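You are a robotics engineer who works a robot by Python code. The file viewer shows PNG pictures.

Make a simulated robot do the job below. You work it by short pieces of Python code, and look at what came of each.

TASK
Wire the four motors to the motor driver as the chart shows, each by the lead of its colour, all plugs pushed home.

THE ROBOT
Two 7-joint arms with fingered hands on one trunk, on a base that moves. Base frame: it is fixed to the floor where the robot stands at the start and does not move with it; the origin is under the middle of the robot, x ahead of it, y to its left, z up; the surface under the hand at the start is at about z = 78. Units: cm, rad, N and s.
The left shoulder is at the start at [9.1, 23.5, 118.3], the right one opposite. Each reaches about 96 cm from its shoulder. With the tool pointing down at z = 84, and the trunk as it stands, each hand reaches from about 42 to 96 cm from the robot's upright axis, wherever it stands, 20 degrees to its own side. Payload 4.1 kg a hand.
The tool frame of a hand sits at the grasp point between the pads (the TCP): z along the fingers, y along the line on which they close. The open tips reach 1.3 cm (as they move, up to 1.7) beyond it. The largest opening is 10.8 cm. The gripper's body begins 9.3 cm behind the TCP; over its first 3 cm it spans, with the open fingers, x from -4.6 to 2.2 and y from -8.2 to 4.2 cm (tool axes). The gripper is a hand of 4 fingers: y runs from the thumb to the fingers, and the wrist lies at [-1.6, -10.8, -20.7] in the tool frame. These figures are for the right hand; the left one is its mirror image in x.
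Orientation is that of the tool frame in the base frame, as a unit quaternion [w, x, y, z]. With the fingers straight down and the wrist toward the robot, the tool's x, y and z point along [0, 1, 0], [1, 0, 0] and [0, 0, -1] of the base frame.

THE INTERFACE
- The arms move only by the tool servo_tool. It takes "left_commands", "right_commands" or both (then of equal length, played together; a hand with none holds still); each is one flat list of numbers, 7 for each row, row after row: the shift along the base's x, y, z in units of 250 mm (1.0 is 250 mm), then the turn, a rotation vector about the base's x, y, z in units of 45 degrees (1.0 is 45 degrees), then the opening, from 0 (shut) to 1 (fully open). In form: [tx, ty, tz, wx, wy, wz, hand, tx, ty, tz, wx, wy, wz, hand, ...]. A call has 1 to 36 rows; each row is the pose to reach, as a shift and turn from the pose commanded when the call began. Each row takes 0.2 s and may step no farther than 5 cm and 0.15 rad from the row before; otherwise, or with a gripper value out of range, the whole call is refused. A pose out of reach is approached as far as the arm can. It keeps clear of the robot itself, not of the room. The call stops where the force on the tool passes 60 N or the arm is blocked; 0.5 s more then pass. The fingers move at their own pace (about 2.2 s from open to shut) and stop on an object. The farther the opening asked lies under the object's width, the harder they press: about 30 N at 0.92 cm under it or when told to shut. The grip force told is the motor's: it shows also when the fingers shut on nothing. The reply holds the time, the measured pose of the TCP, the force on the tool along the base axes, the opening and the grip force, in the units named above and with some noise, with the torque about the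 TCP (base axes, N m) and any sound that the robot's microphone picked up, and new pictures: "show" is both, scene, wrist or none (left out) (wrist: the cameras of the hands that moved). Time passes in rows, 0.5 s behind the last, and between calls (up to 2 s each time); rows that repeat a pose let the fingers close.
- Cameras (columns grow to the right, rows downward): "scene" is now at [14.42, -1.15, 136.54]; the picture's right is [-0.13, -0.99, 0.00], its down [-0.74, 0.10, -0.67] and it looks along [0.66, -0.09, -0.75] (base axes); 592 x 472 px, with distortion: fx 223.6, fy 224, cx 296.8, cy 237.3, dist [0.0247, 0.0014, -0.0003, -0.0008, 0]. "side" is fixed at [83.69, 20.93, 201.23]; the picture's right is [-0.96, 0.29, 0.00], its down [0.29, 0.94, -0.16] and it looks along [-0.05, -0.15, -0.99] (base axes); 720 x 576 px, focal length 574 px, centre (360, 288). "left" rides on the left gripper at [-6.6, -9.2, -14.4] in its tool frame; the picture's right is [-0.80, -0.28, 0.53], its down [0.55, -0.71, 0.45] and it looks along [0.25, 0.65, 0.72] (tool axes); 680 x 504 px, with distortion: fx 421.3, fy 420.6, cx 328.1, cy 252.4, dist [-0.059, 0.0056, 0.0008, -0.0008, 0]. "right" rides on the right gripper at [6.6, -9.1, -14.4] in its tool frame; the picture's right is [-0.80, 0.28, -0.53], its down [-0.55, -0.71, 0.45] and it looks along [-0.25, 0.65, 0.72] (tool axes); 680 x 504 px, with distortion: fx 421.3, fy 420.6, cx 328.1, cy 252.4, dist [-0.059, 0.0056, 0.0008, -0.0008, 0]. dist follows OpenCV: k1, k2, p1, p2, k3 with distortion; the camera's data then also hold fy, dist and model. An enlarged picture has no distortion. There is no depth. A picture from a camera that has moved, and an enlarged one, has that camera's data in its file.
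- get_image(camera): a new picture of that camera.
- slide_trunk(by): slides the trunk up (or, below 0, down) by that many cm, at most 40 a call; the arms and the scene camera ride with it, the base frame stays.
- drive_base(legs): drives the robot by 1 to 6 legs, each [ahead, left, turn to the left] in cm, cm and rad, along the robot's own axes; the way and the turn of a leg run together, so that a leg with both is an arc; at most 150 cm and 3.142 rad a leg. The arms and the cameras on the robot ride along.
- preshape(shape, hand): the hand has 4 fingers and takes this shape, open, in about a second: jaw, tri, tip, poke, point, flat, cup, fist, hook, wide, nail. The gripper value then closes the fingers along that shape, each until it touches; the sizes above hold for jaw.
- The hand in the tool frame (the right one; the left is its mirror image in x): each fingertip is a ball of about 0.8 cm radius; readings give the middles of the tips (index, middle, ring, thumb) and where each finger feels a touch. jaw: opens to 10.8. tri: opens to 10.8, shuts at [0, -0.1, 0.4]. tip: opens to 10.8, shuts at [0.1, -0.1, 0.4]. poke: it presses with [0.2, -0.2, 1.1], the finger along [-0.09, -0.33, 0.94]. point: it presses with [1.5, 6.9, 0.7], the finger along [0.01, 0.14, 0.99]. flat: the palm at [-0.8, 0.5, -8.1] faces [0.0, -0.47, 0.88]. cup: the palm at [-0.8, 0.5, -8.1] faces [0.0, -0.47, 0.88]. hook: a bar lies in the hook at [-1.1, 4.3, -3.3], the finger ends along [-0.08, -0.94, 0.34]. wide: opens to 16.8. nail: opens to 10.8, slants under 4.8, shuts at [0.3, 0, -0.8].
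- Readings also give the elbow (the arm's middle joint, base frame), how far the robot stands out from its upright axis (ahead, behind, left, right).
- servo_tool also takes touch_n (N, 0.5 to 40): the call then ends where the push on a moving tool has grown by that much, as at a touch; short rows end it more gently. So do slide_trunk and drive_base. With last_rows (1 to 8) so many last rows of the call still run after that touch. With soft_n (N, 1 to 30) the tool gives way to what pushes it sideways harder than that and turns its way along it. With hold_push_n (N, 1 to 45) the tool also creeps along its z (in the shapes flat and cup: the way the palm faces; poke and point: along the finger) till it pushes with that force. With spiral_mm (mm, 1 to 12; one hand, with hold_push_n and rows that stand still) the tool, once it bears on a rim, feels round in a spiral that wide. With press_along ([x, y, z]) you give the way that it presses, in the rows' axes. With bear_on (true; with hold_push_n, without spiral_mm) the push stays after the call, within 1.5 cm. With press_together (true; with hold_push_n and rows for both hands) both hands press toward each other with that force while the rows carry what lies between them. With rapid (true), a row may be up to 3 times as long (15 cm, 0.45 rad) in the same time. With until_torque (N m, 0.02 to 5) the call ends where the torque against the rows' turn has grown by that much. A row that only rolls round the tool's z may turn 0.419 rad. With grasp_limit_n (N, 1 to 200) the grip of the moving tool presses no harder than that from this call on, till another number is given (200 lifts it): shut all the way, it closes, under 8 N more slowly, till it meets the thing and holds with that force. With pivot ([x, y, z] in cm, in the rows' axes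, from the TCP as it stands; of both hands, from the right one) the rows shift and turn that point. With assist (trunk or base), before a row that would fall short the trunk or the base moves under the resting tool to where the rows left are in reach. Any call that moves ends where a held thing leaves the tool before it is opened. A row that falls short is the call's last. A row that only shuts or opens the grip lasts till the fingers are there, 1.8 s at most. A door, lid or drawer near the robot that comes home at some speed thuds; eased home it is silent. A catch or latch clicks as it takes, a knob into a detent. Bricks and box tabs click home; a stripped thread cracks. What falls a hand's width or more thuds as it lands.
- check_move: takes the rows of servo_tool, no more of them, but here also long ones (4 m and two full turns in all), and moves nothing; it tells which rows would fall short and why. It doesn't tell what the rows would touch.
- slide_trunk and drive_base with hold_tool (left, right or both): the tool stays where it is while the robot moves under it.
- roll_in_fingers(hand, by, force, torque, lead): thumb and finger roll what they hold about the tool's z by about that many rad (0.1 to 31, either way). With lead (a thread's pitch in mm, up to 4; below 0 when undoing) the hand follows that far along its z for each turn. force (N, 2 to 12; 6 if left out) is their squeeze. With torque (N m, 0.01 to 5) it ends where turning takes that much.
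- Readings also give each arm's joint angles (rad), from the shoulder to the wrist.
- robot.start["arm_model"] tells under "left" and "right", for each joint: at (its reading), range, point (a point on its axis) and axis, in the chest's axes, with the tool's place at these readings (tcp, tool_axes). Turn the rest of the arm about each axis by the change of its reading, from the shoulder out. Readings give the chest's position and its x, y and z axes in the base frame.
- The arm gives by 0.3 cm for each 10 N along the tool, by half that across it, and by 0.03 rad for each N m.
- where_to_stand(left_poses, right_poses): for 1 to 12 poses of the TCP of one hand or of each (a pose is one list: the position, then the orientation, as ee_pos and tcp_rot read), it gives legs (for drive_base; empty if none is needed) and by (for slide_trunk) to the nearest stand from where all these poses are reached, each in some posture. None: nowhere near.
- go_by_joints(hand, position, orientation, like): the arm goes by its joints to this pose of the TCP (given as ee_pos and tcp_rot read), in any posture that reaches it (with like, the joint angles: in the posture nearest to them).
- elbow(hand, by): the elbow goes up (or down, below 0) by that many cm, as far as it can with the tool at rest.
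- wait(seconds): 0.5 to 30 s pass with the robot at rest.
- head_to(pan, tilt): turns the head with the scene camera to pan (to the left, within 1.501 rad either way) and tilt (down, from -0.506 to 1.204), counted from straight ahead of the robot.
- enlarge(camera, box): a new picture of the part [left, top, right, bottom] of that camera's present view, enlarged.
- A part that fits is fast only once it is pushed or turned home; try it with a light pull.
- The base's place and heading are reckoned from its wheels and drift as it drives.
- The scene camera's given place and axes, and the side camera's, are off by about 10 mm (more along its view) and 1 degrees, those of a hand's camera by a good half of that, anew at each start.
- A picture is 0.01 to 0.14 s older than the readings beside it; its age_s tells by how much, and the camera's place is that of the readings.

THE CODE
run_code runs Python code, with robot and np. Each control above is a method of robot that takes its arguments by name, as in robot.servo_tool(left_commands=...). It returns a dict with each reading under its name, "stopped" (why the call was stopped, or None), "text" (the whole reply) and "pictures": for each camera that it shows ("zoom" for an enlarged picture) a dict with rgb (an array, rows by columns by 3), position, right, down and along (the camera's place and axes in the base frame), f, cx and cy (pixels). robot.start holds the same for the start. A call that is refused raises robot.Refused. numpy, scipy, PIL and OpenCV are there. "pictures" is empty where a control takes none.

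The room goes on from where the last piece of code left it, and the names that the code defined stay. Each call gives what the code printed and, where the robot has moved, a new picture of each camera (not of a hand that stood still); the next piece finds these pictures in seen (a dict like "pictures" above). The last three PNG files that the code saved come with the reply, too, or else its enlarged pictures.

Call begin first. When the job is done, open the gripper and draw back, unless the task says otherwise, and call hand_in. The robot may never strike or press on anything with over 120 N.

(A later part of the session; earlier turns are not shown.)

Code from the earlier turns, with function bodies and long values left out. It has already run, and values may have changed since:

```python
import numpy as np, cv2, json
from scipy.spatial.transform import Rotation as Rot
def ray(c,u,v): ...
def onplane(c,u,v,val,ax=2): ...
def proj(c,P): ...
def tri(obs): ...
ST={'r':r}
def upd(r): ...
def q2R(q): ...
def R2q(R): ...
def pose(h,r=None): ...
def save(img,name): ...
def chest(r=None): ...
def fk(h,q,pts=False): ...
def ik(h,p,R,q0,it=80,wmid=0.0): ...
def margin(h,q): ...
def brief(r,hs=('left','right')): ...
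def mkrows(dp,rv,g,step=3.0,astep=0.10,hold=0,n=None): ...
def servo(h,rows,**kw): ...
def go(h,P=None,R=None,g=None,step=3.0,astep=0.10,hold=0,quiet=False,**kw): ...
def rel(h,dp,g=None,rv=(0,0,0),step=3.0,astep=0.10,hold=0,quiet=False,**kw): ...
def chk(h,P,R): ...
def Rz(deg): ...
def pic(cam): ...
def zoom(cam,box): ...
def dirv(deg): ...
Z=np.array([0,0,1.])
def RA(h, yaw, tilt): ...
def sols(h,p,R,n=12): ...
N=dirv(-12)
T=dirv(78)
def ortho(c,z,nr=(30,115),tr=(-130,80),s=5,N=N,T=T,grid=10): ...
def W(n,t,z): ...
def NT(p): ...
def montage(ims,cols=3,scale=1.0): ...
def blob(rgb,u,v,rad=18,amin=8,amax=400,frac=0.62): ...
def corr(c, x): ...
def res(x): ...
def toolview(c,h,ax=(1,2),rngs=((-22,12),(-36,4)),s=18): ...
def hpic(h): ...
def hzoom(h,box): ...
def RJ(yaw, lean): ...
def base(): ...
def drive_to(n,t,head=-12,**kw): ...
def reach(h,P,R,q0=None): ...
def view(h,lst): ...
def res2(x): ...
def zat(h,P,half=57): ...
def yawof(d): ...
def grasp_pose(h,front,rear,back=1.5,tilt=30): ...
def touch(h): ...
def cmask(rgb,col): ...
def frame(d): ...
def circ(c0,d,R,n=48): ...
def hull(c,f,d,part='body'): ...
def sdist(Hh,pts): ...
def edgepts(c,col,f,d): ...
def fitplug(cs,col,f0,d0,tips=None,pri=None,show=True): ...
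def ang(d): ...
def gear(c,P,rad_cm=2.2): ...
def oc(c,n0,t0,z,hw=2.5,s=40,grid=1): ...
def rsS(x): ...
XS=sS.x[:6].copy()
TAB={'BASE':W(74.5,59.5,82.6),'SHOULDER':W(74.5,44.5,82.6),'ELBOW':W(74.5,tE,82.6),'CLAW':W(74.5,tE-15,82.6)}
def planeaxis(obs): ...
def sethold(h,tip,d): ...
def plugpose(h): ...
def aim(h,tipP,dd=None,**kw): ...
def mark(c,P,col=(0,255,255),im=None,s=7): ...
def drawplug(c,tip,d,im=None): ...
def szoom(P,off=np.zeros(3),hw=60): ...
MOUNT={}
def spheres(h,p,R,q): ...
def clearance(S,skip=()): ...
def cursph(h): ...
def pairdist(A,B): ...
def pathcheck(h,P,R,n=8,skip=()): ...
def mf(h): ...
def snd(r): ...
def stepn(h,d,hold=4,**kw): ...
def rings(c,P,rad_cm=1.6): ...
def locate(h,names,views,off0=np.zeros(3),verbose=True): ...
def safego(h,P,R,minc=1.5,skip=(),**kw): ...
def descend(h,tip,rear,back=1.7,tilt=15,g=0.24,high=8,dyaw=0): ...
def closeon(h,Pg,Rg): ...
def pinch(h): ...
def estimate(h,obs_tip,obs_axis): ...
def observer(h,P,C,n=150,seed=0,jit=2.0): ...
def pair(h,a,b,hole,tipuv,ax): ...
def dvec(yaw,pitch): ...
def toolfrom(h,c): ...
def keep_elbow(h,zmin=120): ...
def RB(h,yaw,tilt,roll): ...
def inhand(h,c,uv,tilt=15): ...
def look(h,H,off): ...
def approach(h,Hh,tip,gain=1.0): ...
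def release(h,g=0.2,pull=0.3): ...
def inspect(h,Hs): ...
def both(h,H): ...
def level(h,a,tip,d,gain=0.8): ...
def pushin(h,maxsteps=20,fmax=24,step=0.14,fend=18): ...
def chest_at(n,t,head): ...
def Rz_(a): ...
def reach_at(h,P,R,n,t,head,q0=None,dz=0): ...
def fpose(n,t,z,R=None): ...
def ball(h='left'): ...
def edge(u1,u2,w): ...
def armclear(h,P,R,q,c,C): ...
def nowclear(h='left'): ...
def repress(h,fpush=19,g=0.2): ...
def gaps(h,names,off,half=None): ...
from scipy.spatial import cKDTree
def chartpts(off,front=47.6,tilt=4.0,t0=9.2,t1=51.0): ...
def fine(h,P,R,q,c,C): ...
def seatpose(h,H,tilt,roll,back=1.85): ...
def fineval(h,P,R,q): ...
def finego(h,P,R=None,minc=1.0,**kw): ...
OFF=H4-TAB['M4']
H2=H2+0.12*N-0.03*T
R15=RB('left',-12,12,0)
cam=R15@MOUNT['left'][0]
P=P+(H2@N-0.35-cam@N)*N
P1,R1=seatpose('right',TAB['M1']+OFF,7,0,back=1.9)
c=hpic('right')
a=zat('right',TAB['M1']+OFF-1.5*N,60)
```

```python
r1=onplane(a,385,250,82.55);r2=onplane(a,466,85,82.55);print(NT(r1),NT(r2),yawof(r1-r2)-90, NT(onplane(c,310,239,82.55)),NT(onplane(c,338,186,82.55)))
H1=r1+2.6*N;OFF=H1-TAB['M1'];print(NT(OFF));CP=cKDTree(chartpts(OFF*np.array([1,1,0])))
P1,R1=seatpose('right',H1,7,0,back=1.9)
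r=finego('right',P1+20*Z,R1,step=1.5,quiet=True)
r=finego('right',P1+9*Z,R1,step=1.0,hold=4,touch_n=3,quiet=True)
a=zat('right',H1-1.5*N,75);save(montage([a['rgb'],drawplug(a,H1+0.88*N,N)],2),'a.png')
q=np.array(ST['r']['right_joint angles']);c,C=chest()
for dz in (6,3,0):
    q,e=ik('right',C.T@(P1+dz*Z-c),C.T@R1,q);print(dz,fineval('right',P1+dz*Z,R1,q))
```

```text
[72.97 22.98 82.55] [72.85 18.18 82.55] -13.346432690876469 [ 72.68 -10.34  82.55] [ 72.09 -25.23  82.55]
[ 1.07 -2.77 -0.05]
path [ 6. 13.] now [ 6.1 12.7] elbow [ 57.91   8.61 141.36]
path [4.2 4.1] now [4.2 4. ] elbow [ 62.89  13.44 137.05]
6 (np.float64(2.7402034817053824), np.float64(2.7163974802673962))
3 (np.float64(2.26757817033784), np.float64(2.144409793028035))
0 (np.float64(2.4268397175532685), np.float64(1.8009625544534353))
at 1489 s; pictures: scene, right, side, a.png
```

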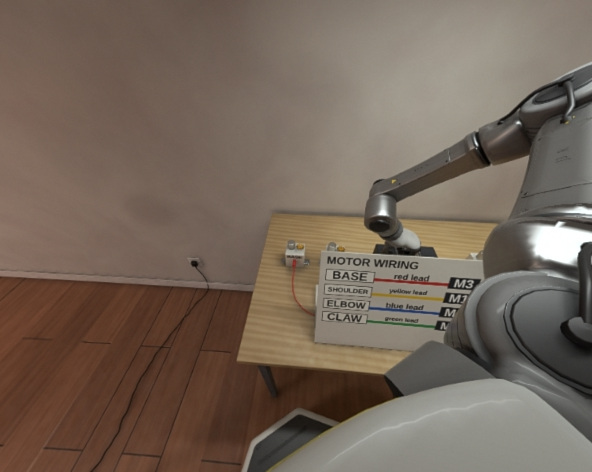

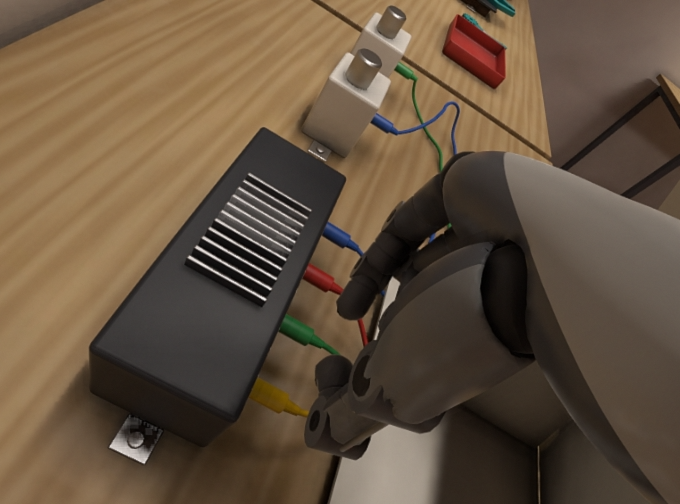

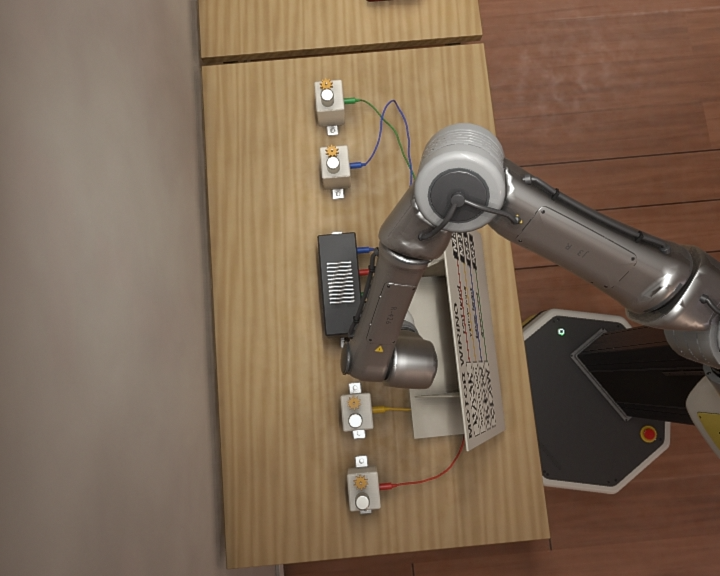

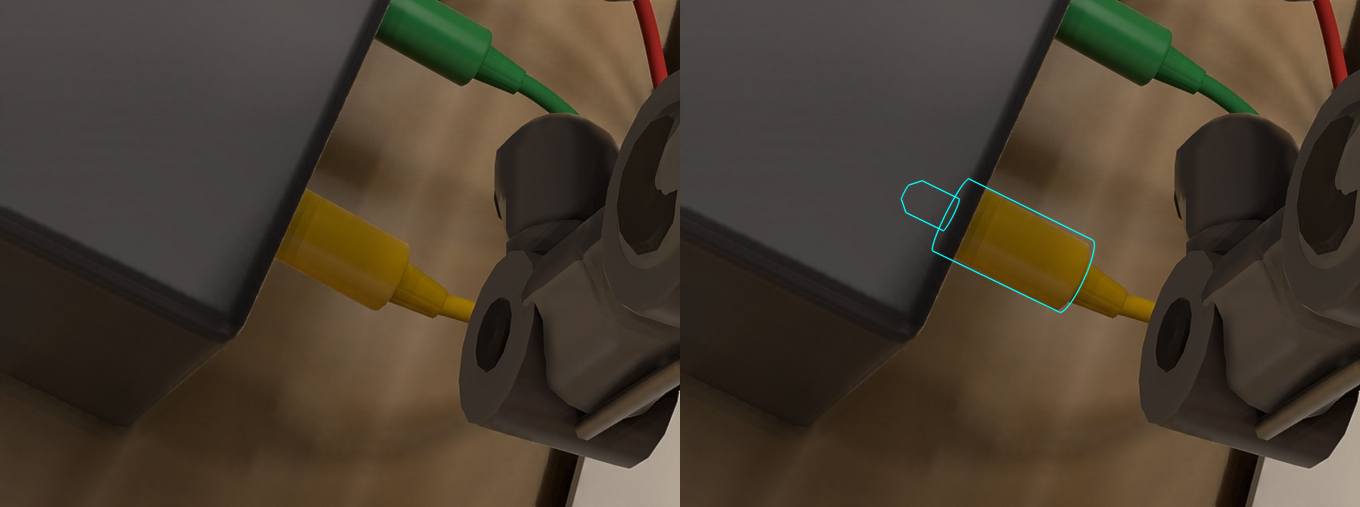

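```python
r=finego('right',P1+3*Z-0.2*N,R1,step=0.8,hold=2,touch_n=2.5,quiet=True)
r=finego('right',P1,R1,step=0.4,hold=4,touch_n=2.5)
a=zat('right',H1-1.5*N,55);save(montage([a['rgb'],drawplug(a,H1+0.88*N,N)],2),'a.png')
```

```text
path [2.1 2. ] now [1.7 1.4] elbow [ 65.04  16.18 133.38]
t 1494.2 stopped=None
 right pos [76.96  7.32 82.05] F [0.1 0.8 0.8] mean [-0.21  0.1  -0.08] w 2.03 gf 0.0 q [ 1.31  1.34 -2.17  1.73 -1.93  1.19 -0.11]
  err 0.19 cm 0.010 rad
path [1.8 1.6] now [2.6 1.6] elbow [ 65.82  17.33 131.37]
at 1494 s; pictures: scene, right, side, a.png
```

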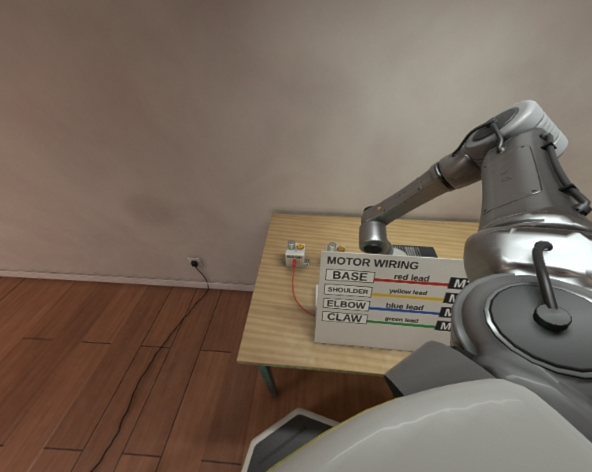

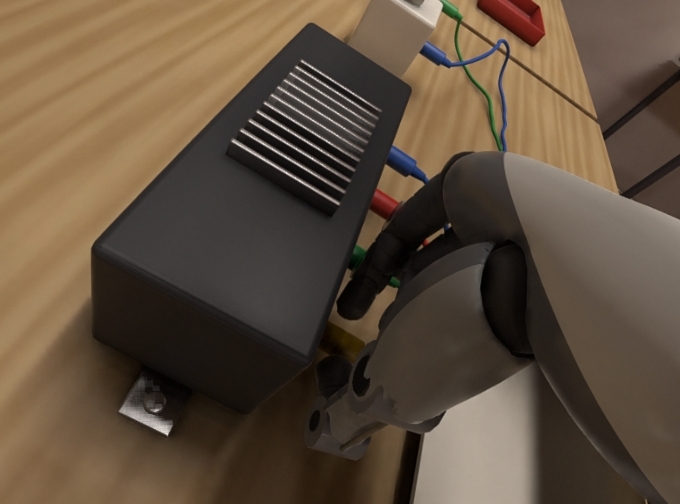

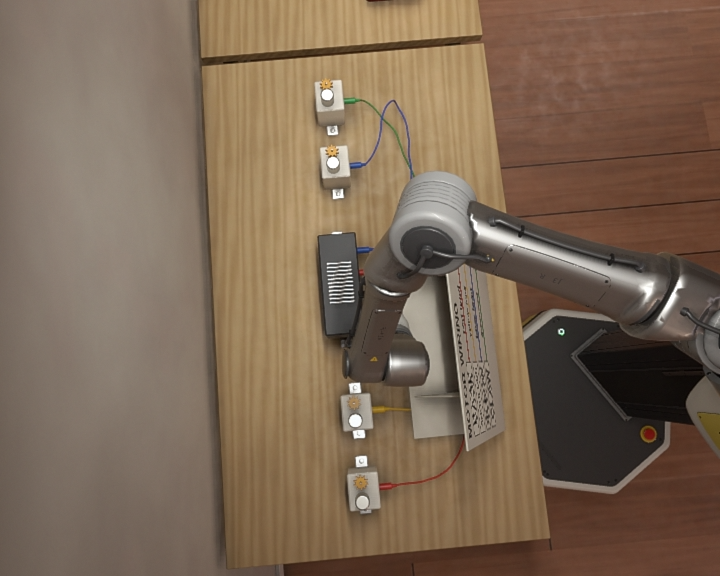

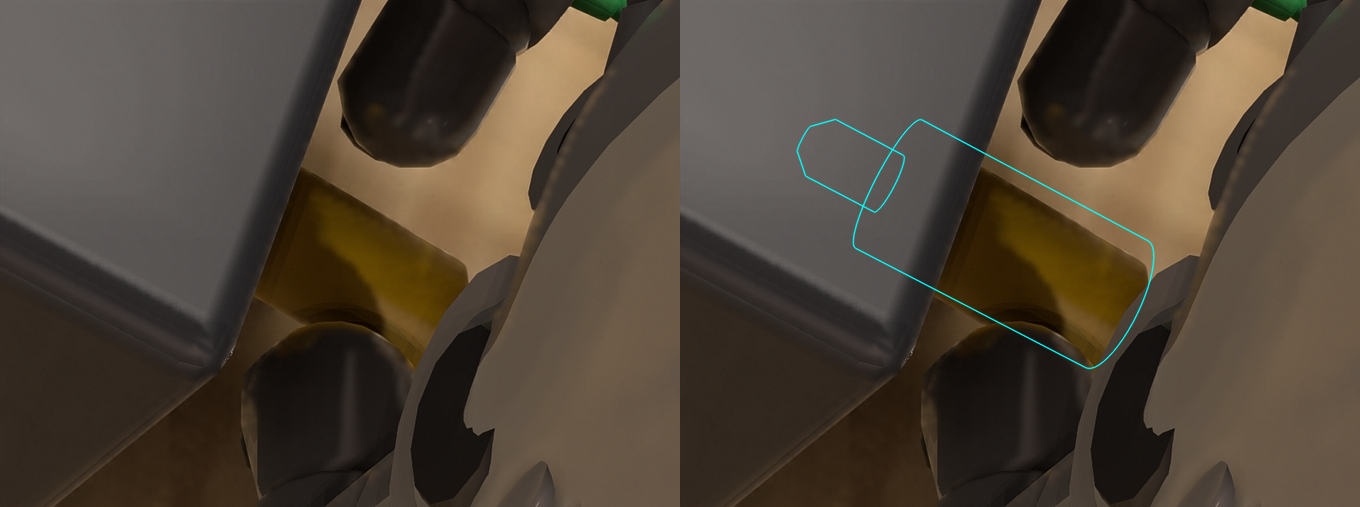

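```python
r=rel('right',0.1*T-0.1*N,hold=2,quiet=True)
repress('right',fpush=16,g=0.19)
r=finego('right',pose('right')[0]+8*Z+0.5*N,step=1.5,quiet=True)
Hs_=H1+18.75*T+0.35*N
Ps,Rs=seatpose('right',Hs_,10,0,back=1.9)
r=finego('right',Ps+17*Z,Rs,step=1.5,quiet=True)
r=finego('right',Ps+9*Z-0.3*N,Rs,step=1.0,hold=4,touch_n=3,quiet=True)
a=zat('right',Hs_-1.5*N,75);save(montage([a['rgb'],drawplug(a,Hs_+0.88*N,N)],2),'a.png')
```

```text
closed [-0.53  0.42  0.41] 0.75 right_touch: [[0.2, 0.55, -0.52], -, -, [0.11, -0.62, -0.42]]
[73.65 23.16 82.03] F [-1.49  0.65  0.38] w 0.75 gf 4.9 right_touch: [[0.27, 0.57, -0.52], -, -, [0.09, -0.64, -0.62]] []
[73.89 23.24 82.18] F [-3.32  1.41  1.55] w 0.69 gf 11.5 right_touch: [[0.15, 0.6, -0.53], -, -, [-0.17, -0.61, -0.32]] []
[73.68 22.95 82.1 ] F [-5.95  0.27  0.73] w 0.48 gf 21.8 right_touch: [[0.91, 0.59, -0.29], -, -, [-0.1, -0.5, -0.28]] []
[73.99 23.19 82.19] F [-5.51 -0.13  1.34] w 0.5 gf 25.1 right_touch: [[0.04, 0.56, -0.3], -, -, [-0.11, -0.6, -0.3]] []
[74.   23.19 82.2 ] F [-8.26  0.54  0.23] w 0.5 gf 25.0 right_touch: [[0.11, 0.57, -0.39], -, -, [-0.16, -0.64, -0.36]] []
[74.01 23.19 82.2 ] F [-10.86   0.66  -0.01] w 0.5 gf 24.8 right_touch: [[0.1, 0.65, -0.43], -, -, [-0.09, -0.65, -0.26]] []
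[73.95 23.11 82.12] F [-12.02   0.56   0.17] w 0.48 gf 24.9 right_touch: [[0.05, 0.63, -0.24], -, -, [0.0, -0.62, -0.3]] []
[73.96 23.11 82.12] F [-13.72   0.8    0.3 ] w 0.48 gf 25.2 right_touch: [[0.01, 0.63, -0.3], -, -, [-0.14, -0.59, -0.3]] []
[73.99 23.11 82.12] F [-15.51   0.73  -0.2 ] w 0.48 gf 25.3 right_touch: [[-0.03, 0.69, -0.27], -, -, [-0.18, -0.63, -0.33]] []
[74.07 23.25 82.14] F [-18.3    0.51  -0.47] w 0.49 gf 25.4 right_touch: [[0.02, 0.65, -0.32], -, -, [-0.16, -0.57, -0.31]] []
[74.07 23.25 82.14] F [-16.2   -0.37   0.31] w 0.49 gf 25.2 right_touch: [[0.0, 0.6, -0.31], -, -, [-0.21, -0.6, -0.31]] []
[74.07 23.27 82.14] F [-11.41  -1.27   0.31] w 0.49 gf 25.4 right_touch: [[-0.03, 0.64, -0.29], -, -, [-0.18, -0.55, -0.38]] []
[74.07 23.25 82.14] F [-8.47  0.33  0.49] w 0.49 gf 25.1 right_touch: [[0.02, 0.56, -0.32], -, -, [-0.3, -0.63, -0.25]] []
[74.07 23.25 82.14] F [-6.06  0.41  0.63] w 0.49 gf 24.7 right_touch: [[0.04, 0.53, -0.3], -, -, [-0.12, -0.57, -0.37]] []
path [4.3 4.9] now [ 5.8 10.6] elbow [ 59.15   9.77 140.18]
path [ 5.4 10. ] now [ 5.3 10.4] elbow [ 67.47  25.64 138.96]
path [3.7 4.3] now [3.9 4.1] elbow [ 68.95  28.13 133.98]
at 1528 s; pictures: scene, right, side, a.png
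```

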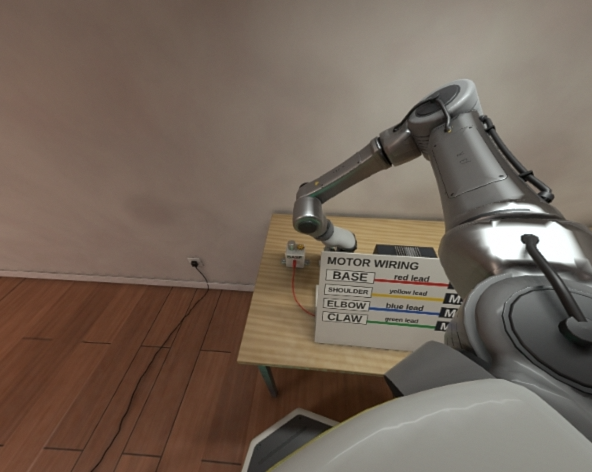

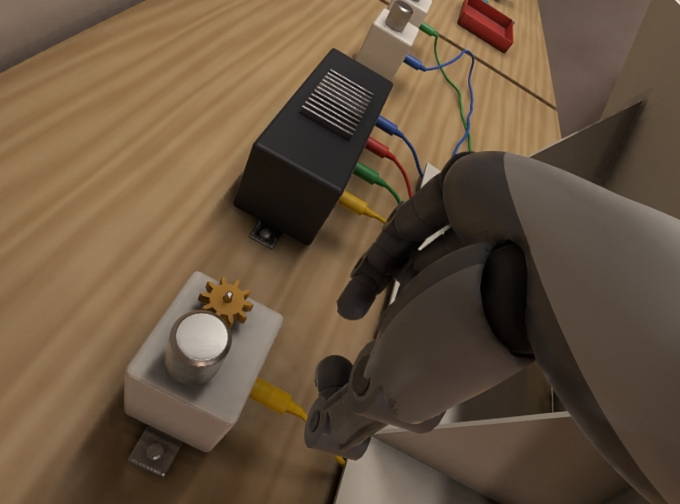

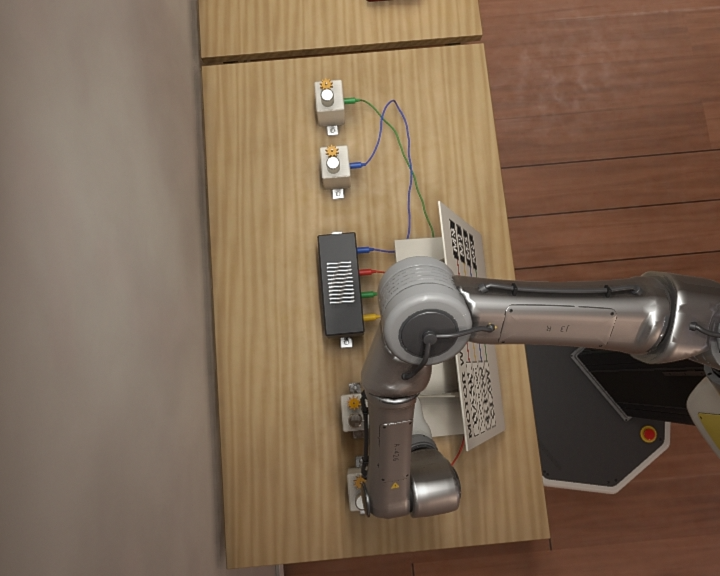

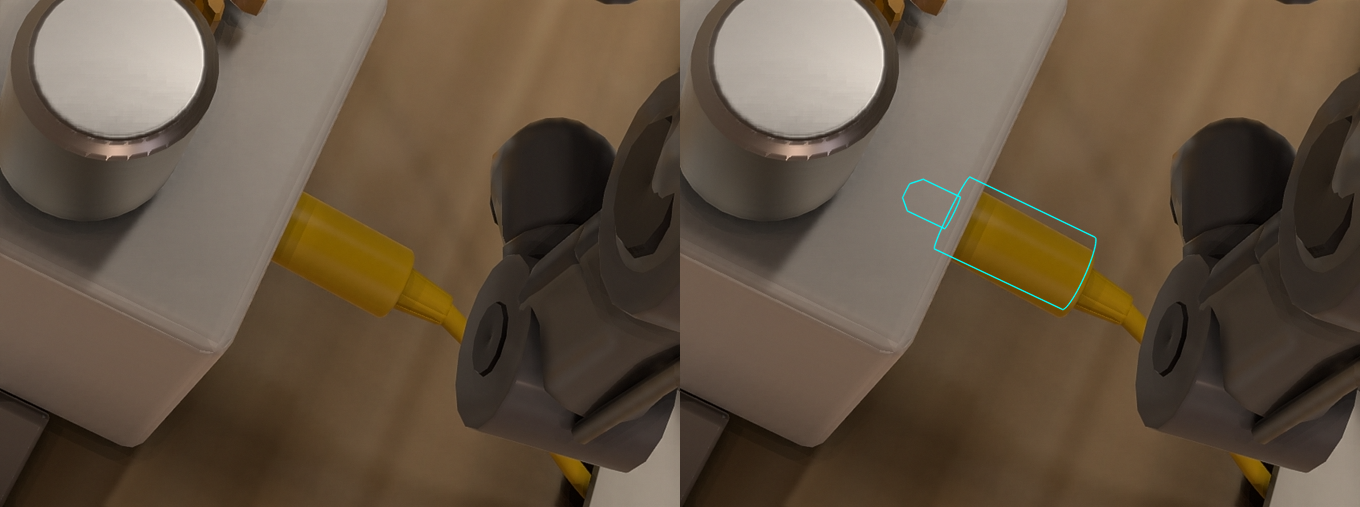

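```python
Hs_=Hs_+0.25*T-0.05*N
Ps,Rs=seatpose('right',Hs_,10,0,back=1.95)
r=finego('right',Ps+3*Z-0.2*N,Rs,step=0.8,hold=2,touch_n=2.5,quiet=True,minc=0.7)
r=finego('right',Ps,Rs,step=0.4,hold=4,touch_n=2.5,minc=0.7)
a=zat('right',Hs_-1.5*N,55);save(montage([a['rgb'],drawplug(a,Hs_+0.88*N,N)],2),'a.png')
```

```text
path [2.7 2. ] now [2.5 1.4] elbow [ 69.36  30.43 129.98]
t 1534.0 stopped=None
 right pos [81.1  25.79 81.93] F [ 0.7 -0.6 -0.1] mean [-0.26 -0.25 -0.18] w 2.05 gf 0.1 q [ 1.36  0.95 -2.03  1.59 -1.78  1.39  0.07]
  err 0.18 cm 0.006 rad
path [2.5 1.7] now [3.7 1.5] elbow [ 69.81  31.11 127.7 ]
at 1534 s; pictures: scene, right, side, a.png
```

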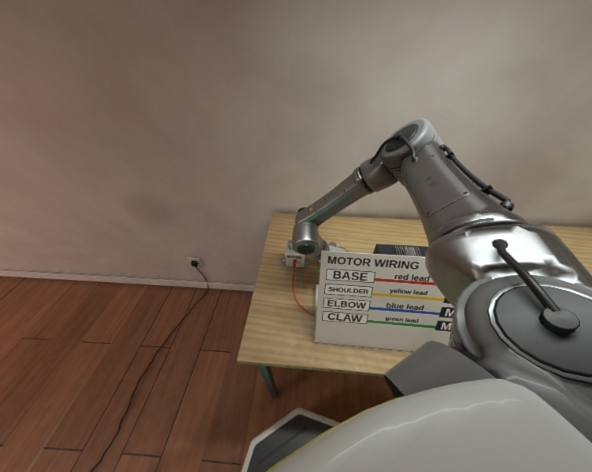

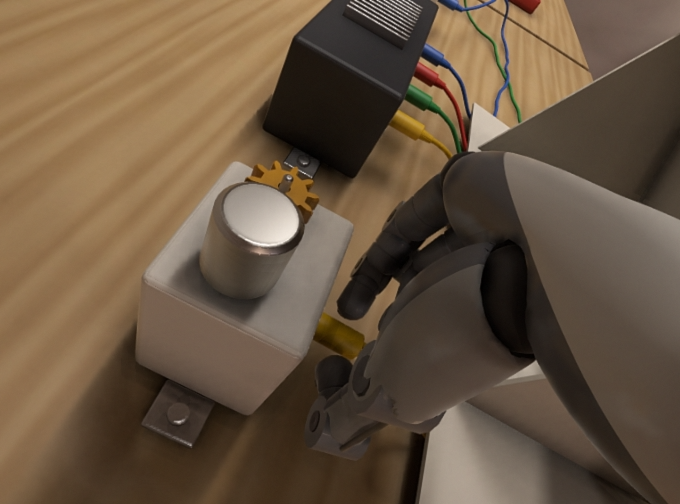

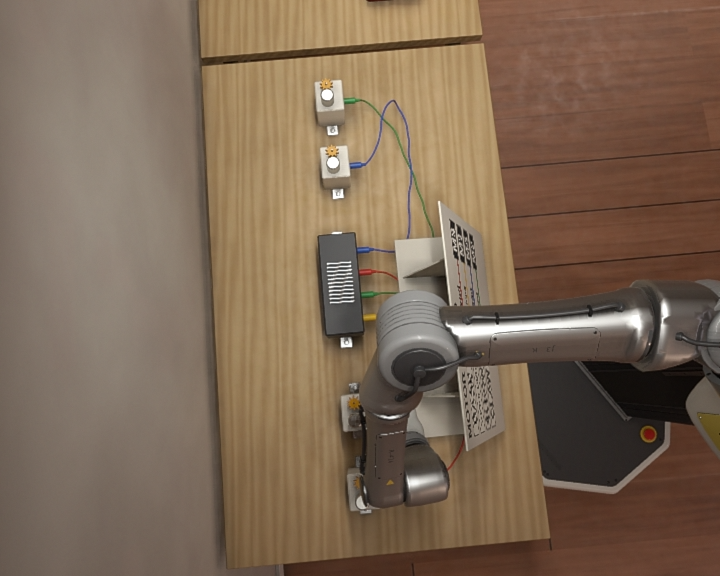

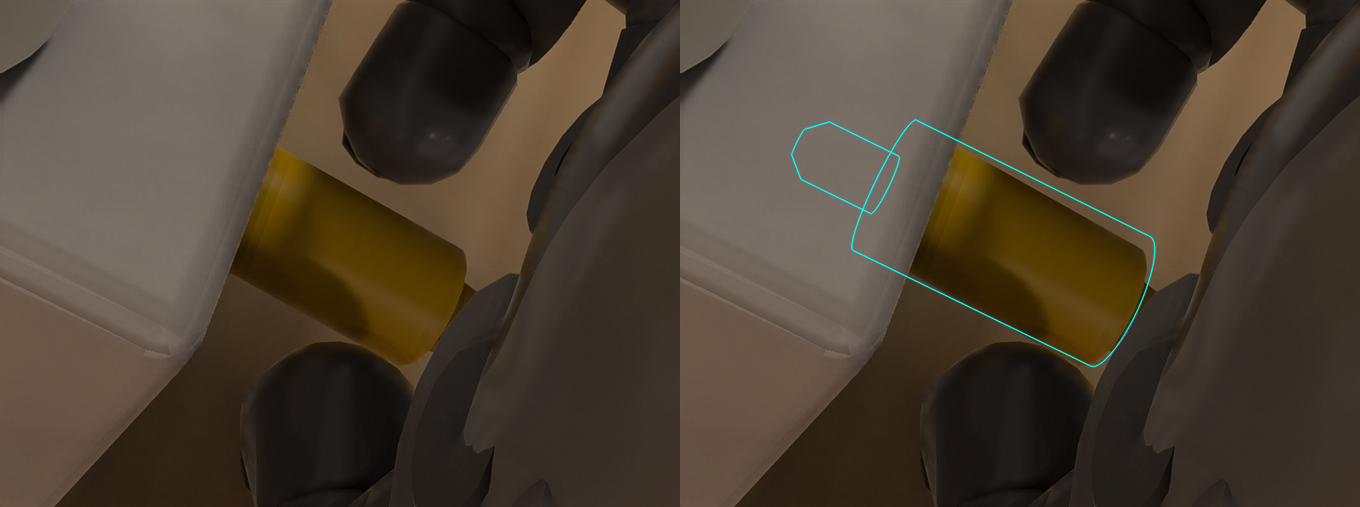

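```python
repress('right',fpush=16,g=0.19)
r=finego('right',pose('right')[0]+5*Z+0.5*N,step=1.5,quiet=True)
Hb=Hs_+15.0*T+0.3*N
Pb,Rb_=seatpose('right',Hb,15,0,back=1.9)
cam=Rb_@MOUNT['right'][0];P=Pb+10*Z;P=P+(Hb@N-0.2-(P+cam)@N)*N
r=finego('right',P+4*Z,Rb_,step=1.5,quiet=True)
r=finego('right',P,Rb_,step=1.0,hold=5,touch_n=3,quiet=True)
OFF=Hs_-TAB['SHOULDER']
save(montage(gaps('right',['BASE','SHOULDER','M1','M2','M3','M4'],OFF),3),'a.png')
```

```text
closed [-0.19  0.23  0.47] 0.75 right_touch: [[0.29, 0.67, -0.64], -, -, [0.05, -0.53, -0.59]]
[73.95 42.08 81.98] F [-0.75 -0.12  1.  ] w 0.47 gf 25.0 right_touch: [[0.12, 0.72, -0.37], -, -, [-0.09, -0.36, -0.31]] []
[73.88 42.09 82.05] F [-2.7  -0.35 -0.03] w 0.47 gf 24.8 right_touch: [[0.1, 0.64, -0.4], -, -, [-0.06, -0.44, -0.35]] []
[73.89 42.1  82.07] F [-4.96 -0.74 -0.06] w 0.51 gf 25.0 right_touch: [[0.14, 0.79, -0.46], -, -, [-0.14, -0.4, -0.36]] []
[73.92 42.07 82.1 ] F [-6.91 -0.43  0.4 ] w 0.48 gf 25.7 right_touch: [[0.23, 0.68, -0.57], -, -, [-0.15, -0.46, -0.38]] []
[73.93 42.06 82.1 ] F [-12.57  -1.56   1.61] w 0.47 gf 25.2 right_touch: [[0.29, 0.69, -0.52], -, -, [-0.14, -0.38, -0.37]] []
[74.02 41.99 82.16] F [-14.36  -0.66   0.33] w 0.47 gf 24.8 right_touch: [[0.19, 0.68, -0.48], -, -, [-0.04, -0.41, -0.28]] []
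[74.03 42.   82.17] F [-15.54  -0.06   0.11] w 0.46 gf 25.4 right_touch: [[0.24, 0.73, -0.45], -, -, [-0.07, -0.25, -0.25]] []
[74.17 42.05 82.18] F [-17.82   1.02   0.28] w 0.41 gf 25.1 right_touch: [[0.05, 0.7, -0.52], -, -, [-0.06, -0.34, -0.29]] []
[74.16 42.06 82.16] F [-13.84   0.28   1.66] w 0.41 gf 24.9 right_touch: [[0.07, 0.68, -0.41], -, -, [-0.11, -0.37, -0.26]] []
[74.16 42.06 82.18] F [-11.16   0.14  -0.36] w 0.4 gf 24.8 right_touch: [[0.05, 0.69, -0.45], -, -, [-0.1, -0.37, -0.26]] []
[74.15 42.07 82.17] F [-8.24 -0.98  1.31] w 0.4 gf 25.1 right_touch: [[0.14, 0.68, -0.43], -, -, [-0.02, -0.4, -0.28]] []
[74.14 42.05 82.19] F [-3.63  0.24  0.65] w 0.38 gf 25.1 right_touch: [[0.1, 0.69, -0.41], -, -, [-0.05, -0.42, -0.38]] []
path [3.6 4.7] now [5. 8.] elbow [ 68.11  26.97 136.98]
path [4.6 8.6] now [ 8.  14.5] elbow [ 68.77  40.08 135.01]
path [ 8.1 12.1] now [ 9.  12.1] elbow [ 68.75  41.19 132.36]
at 1565 s; pictures: scene, right, side, a.png
```

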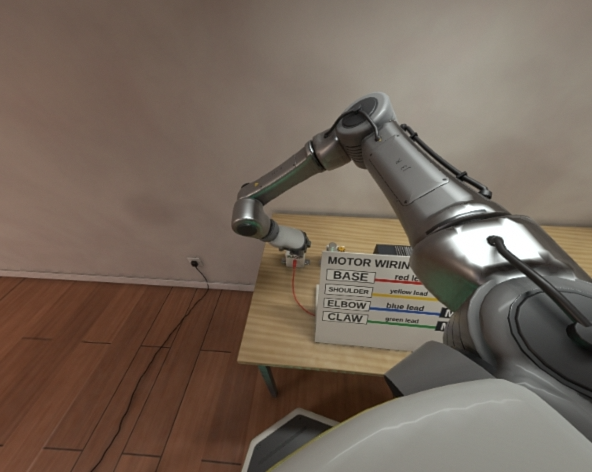

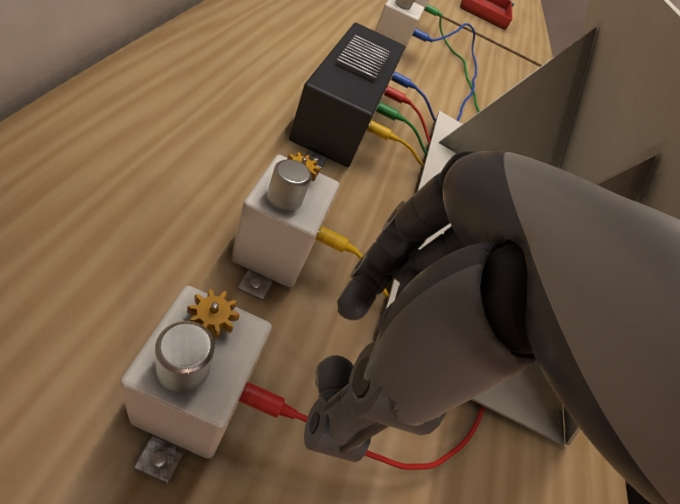

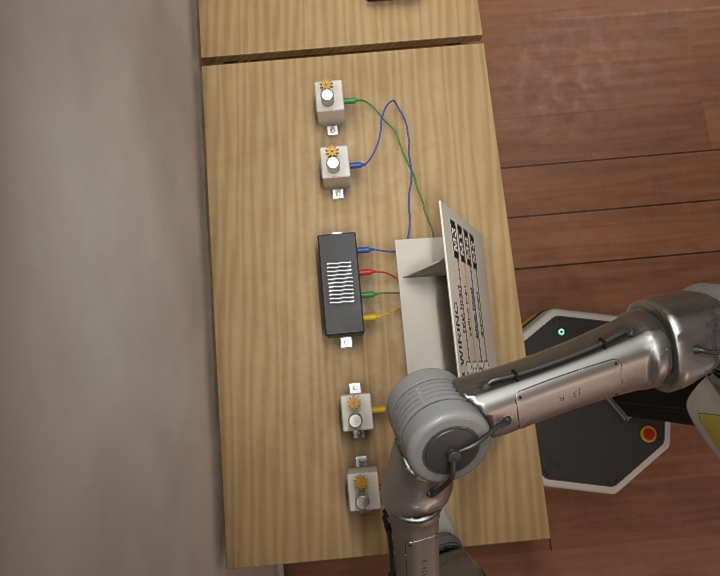

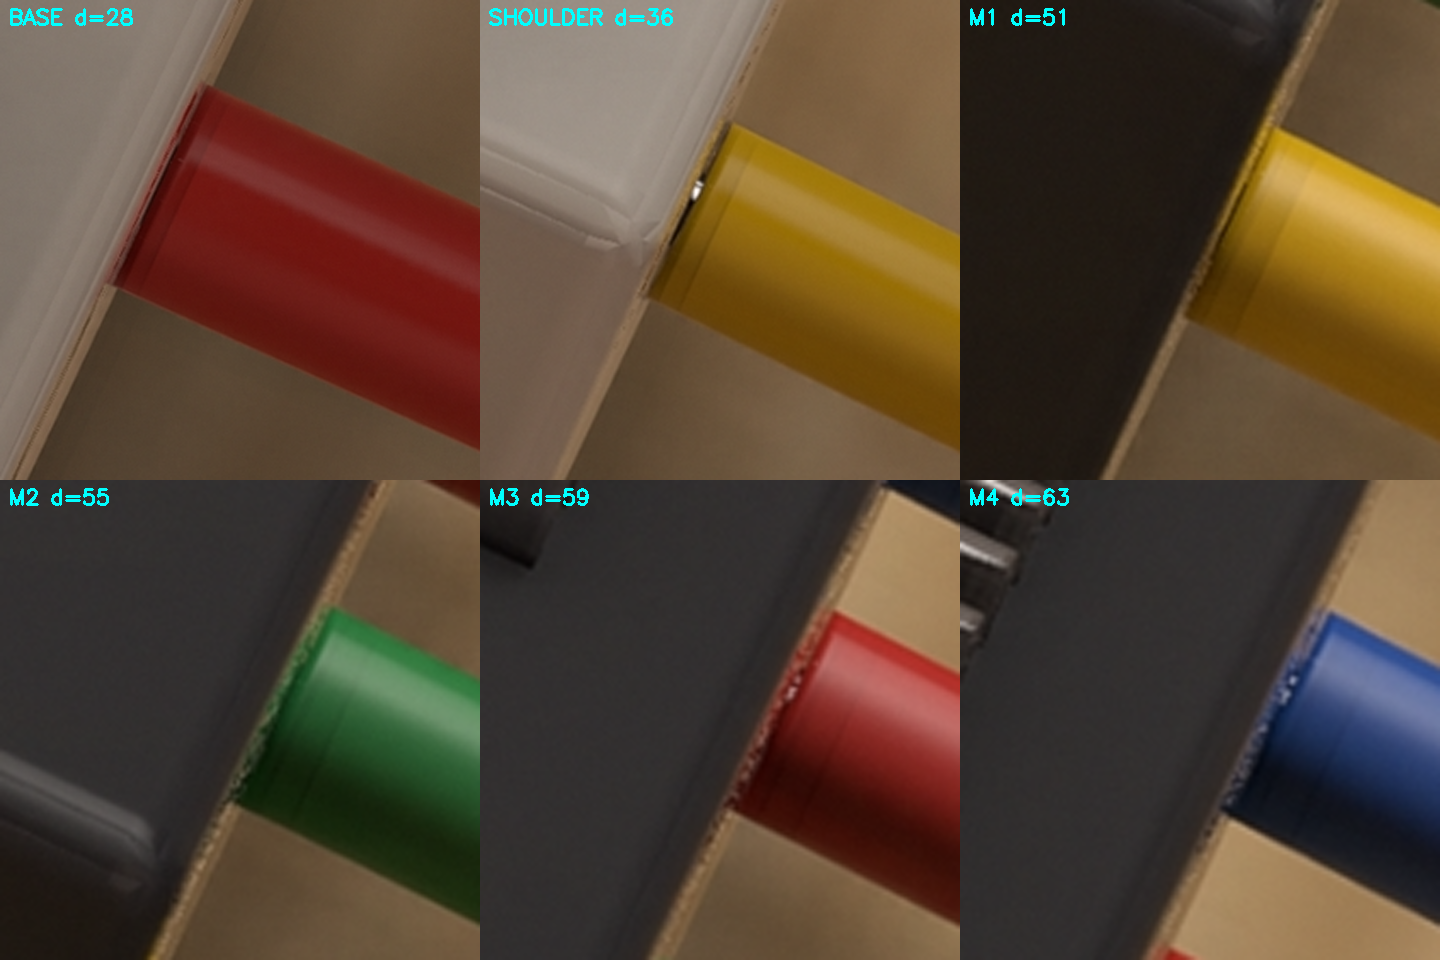

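```python
r=finego('right',W(68,50,124),RA('right',-25,10),step=2.5,quiet=True)
r=drive_to(-3,47,-12)
r=upd(robot.head_to(pan=-0.2,tilt=0.8))
r=upd(robot.preshape(shape='poke',hand='right'));print(touch('right'))
print(NT(pose('right')[0]),NT(pose('left')[0]))
TIPR=np.array([0.21,0.46,0.45])
Rp=Rot.from_rotvec(T*np.radians(-35)).as_matrix()@RJ(-65,0)
for n_ in (44,48,52): print(reach('right',W(n_,27.4,81.5)-Rp@TIPR,Rp))
sc_=pic('scene')
```

```text
path [ 5.3 14.2] now [18.2 32.3] elbow [ 61.19  29.56 153.55]
base [-2.33 46.72  0.  ] -11.172677005051053 None
['right_fingertips: [[0.17, 0.44, 0.53], [-0.99, -0.41, -4.58], [-2.72, -0.82, -5.67], [0.58, -0.14, -4.33]]']
[ 46.82  17.99 123.93] [ 42.1   72.58 125.2 ]
e 0.000 q [ 1.5   0.09 -2.48  1.96 -2.34  1.74  0.62] m 0.09 elbow [ 43.66  31.79 121.57]
e 0.000 q [ 1.51  0.17 -2.44  1.9  -2.4   1.69  0.5 ] m 0.13 elbow [ 44.46  29.09 123.06]
e 0.000 q [ 1.51  0.25 -2.39  1.83 -2.45  1.64  0.37] m 0.18 elbow [ 44.93  26.44 124.04]
at 1574 s; pictures: scene, right, left, side
```

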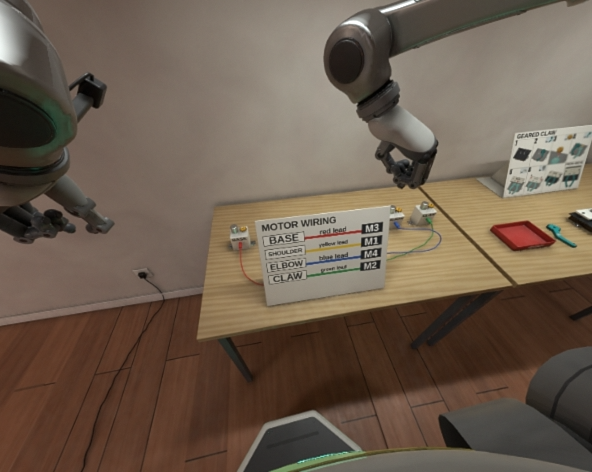

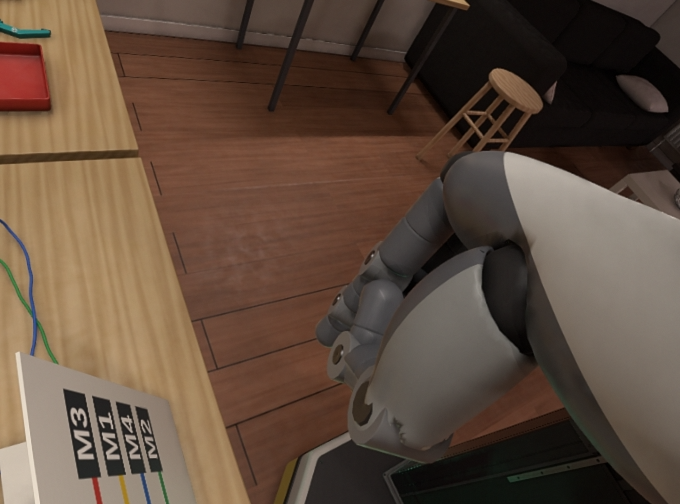

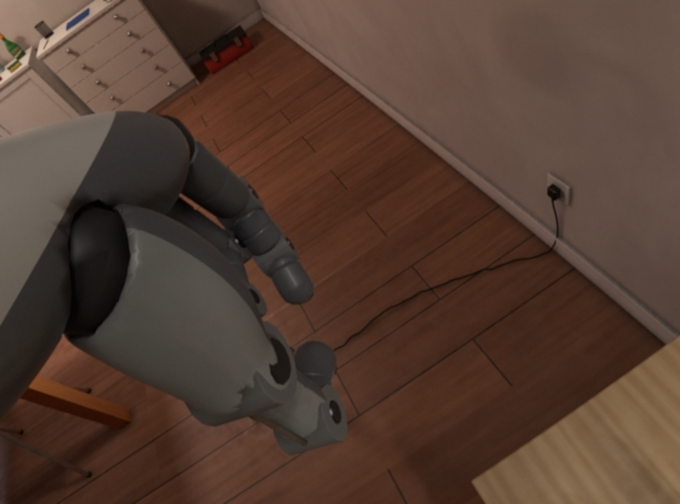

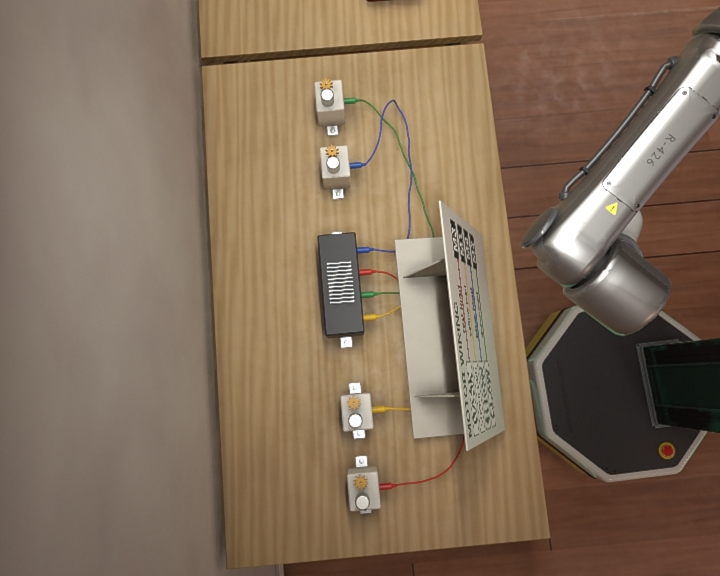

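```python
best=[]
for n_ in (-3,-12,-20):
  for dz in (0,-10):
    for yw in (-100,-80,-60):
      for ln in (-25,-35):
        R=Rot.from_rotvec(T*np.radians(ln)).as_matrix()@RJ(yw,0);c,C=chest_at(n_,50,-12);c=c+dz*Z
        P=W(50,27.4,81.5)-R@TIPR;q,e=ik('right',C.T@(P-c),C.T@R,np.array([1.5,0.6,-2.0,1.8,-2.0,1.5,0.0]),wmid=0.1)
        if e<3e-3: best.append((margin('right',q).min(),n_,dz,yw,ln,q,NT(c+C@fk('right',q,True)[2][3])))
best.sort(key=lambda x:-x[0])
for b_ in best[:10]: print('%.2f'%b_[0],*b_[1:])
```

```text
0.62 -20 0 -100 -25 [ 1.4   0.51 -1.95  1.2  -2.12  1.31 -0.19] [ 26.29  19.33 123.65]
0.61 -20 -10 -100 -25 [ 1.57  0.63 -1.93  1.39 -2.03  1.4  -0.21] [ 26.16  16.97 121.41]
0.60 -20 -10 -80 -25 [ 1.58  0.66 -1.97  1.53 -2.25  1.37 -0.34] [ 25.86  16.   121.92]
0.58 -20 -10 -100 -35 [ 1.58  0.62 -1.98  1.48 -2.17  1.4   0.03] [ 26.3   17.56 121.41]
0.56 -12 0 -100 -25 [ 1.43  0.56 -2.01  1.5  -2.15  1.4   0.05] [ 34.15  17.74 125.18]
0.55 -20 0 -100 -35 [ 1.41  0.49 -2.01  1.28 -2.26  1.32  0.07] [ 26.39  20.04 123.46]
0.54 -12 -10 -100 -25 [ 1.61  0.68 -1.99  1.68 -2.04  1.47  0.02] [ 33.67  15.68 123.18]
0.53 -12 -10 -80 -25 [ 1.62  0.68 -2.04  1.8  -2.26  1.48 -0.12] [ 33.64  15.69 123.54]
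0.52 -20 0 -80 -25 [ 1.42  0.53 -2.01  1.34 -2.34  1.29 -0.28] [ 26.25  18.68 124.26]
0.51 -12 -10 -100 -35 [ 1.62  0.63 -2.05  1.75 -2.17  1.49  0.26] [ 34.13  17.33 123.06]
at 1574 s; pictures: none, as the robot has not moved
```

```python
r=drive_to(-14,50,-12)
Rp=Rot.from_rotvec(T*np.radians(-30)).as_matrix()@RJ(-100,0)
def rp(n,t,z): return W(n,t,z)-Rp@TIPR
r=finego('right',rp(40,27.4,104),Rp,step=2.5,quiet=True,minc=3)
r=finego('right',rp(43,27.4,88),Rp,step=2,quiet=True,minc=2,hold=1)
print(clearance(spheres('right',rp(46.5,27.4,81.5),Rp,np.array(ST['r']['right_joint angles']))))
r=finego('right',rp(46.5,27.4,81.7),Rp,step=0.8,touch_n=3,hold=4,minc=0.5)
z=zoom('side',[420,260,540,356]);save(z['rgb'],'a.png')
cs_=corr(pic('side'),XS);print(NT(pose('right')[0]+Rp@TIPR))
```

```text
base [-14.27  49.77   0.  ] -11.974817918234205 None
path [18.4 32.1] now [18.6 32.7] elbow [ 28.56  17.12 146.48]
path [ 8.9 22.5] now [ 8.7 22.8] elbow [ 32.79  20.6  133.09]
{'table': np.float64(2.7248617158141344), 'row': np.float64(26.71020981723217), 'wall': np.float64(59.71020981723217), 'chart9': np.float64(-0.20262383769527892), 'charttop': np.float64(11.13071978100664), 'chart': np.float64(-0.22513828418586845)}
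t 1585.5 stopped=None
 right pos [50.68 17.79 82.08] F [-0.2  0.1 -0.7] mean [-0.21 -0.03  0.12] w 0.00 gf 0.0 q [ 1.55  0.47 -2.21  1.59 -2.1   1.32  0.31]
  err 0.25 cm 0.009 rad
path [ 3.  16.6] now [ 3.3 17.2] elbow [ 33.5   21.75 127.97]
[46.29 27.49 81.8 ]
at 1586 s; pictures: scene, right, left, side, a.png
```

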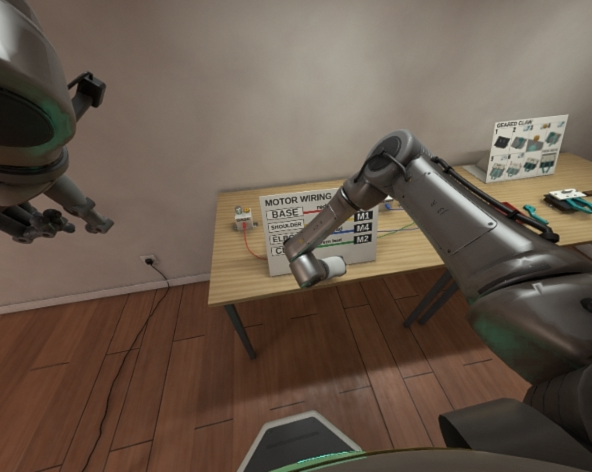

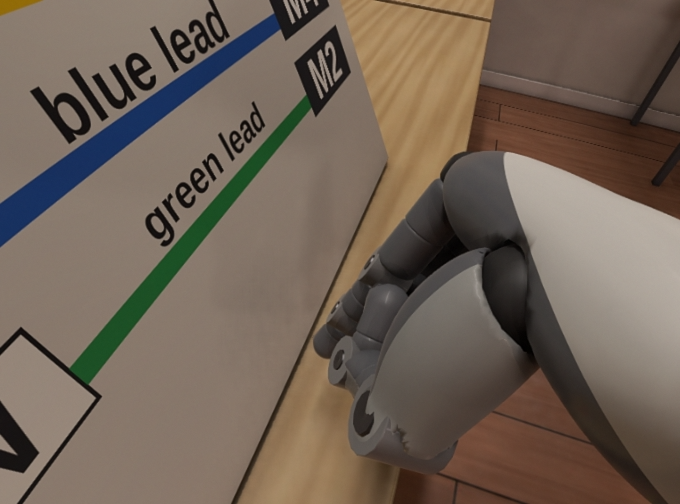

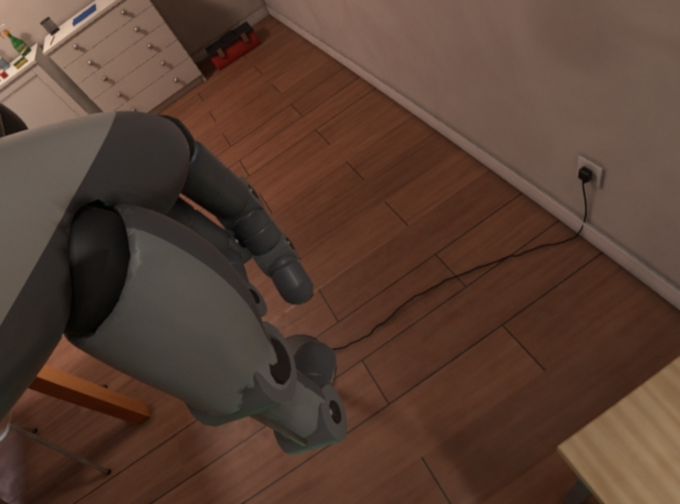

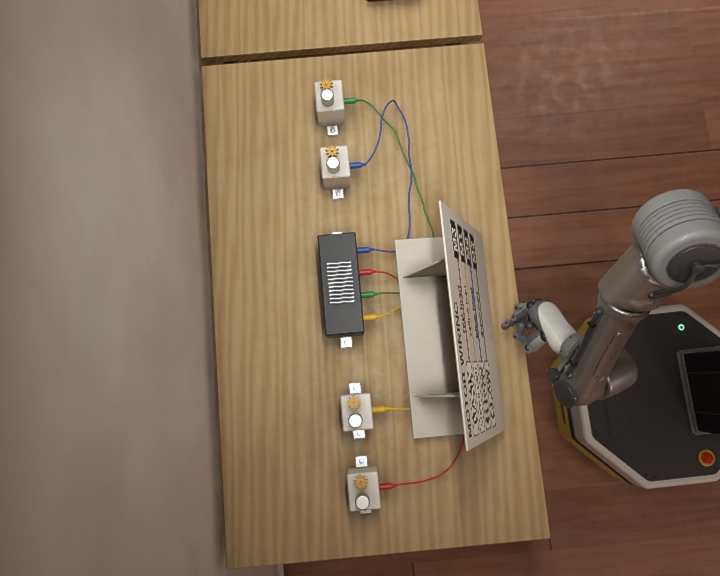

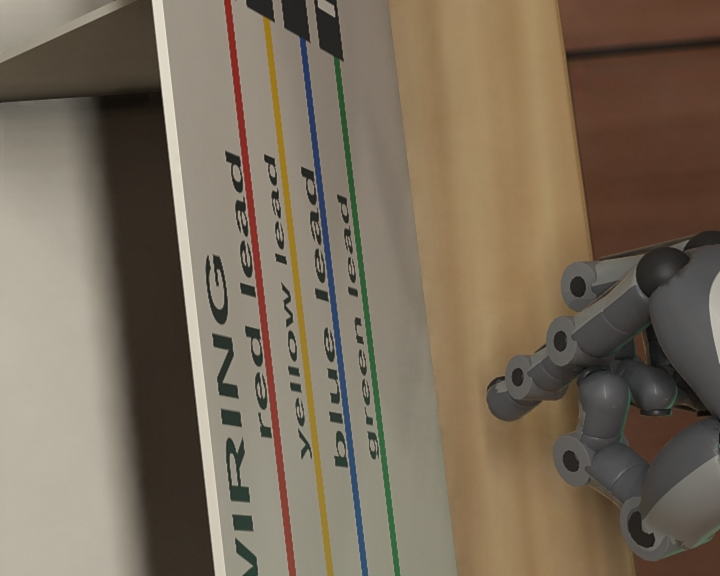

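```python
def tch(h): return any(l.startswith(h+'_touch') for l in ST['r']['text'].split('\n'))
r=rel('right',2.0*N-0.5*Z,step=0.4,hold=2,touch_n=3,quiet=True)
for i in range(10):
    if tch('right') or mf('right')[0]<-0.8: break
    r=stepn('right',0.25*N,hold=3)
n0=pose('right')[0]@N;print('contact',n0,tch('right'))
for i in range(5):
    r=stepn('right',0.33*N,hold=3)
    if np.linalg.norm(mf('right'))>6: break
```

```text
[48.17 27.91 81.69] F [-1.76 -0.25  0.38] w 0.0 gf 0.1 right_touch: [[0.53, 0.48, 1.21], -, -, -] []
contact 48.16877789659394 True
[48.42 27.91 81.71] F [-2.82  0.31  0.63] w 0.0 gf 0.0 right_touch: [[0.55, 0.38, 1.14], -, -, -] []
[48.68 28.07 81.68] F [-3.36 -0.36  2.06] w 0.0 gf 0.0 right_touch: [[0.53, 0.51, 1.19], -, -, -] []
[49.03 28.09 81.72] F [-3.7   0.18  2.16] w 0.0 gf 0.1 right_touch: [[0.45, 0.43, 1.21], -, -, -] []
[49.38 28.09 81.71] F [-4.38  0.22  2.36] w 0.0 gf 0.0 right_touch: [[0.5, 0.39, 1.29], -, -, -] []
[49.66 28.1  81.75] F [-5.08 -0.4   4.36] w 0.0 gf 0.1 right_touch: [[0.48, 0.45, 1.22], -, -, -] []
at 1593 s; pictures: scene, right, side
```

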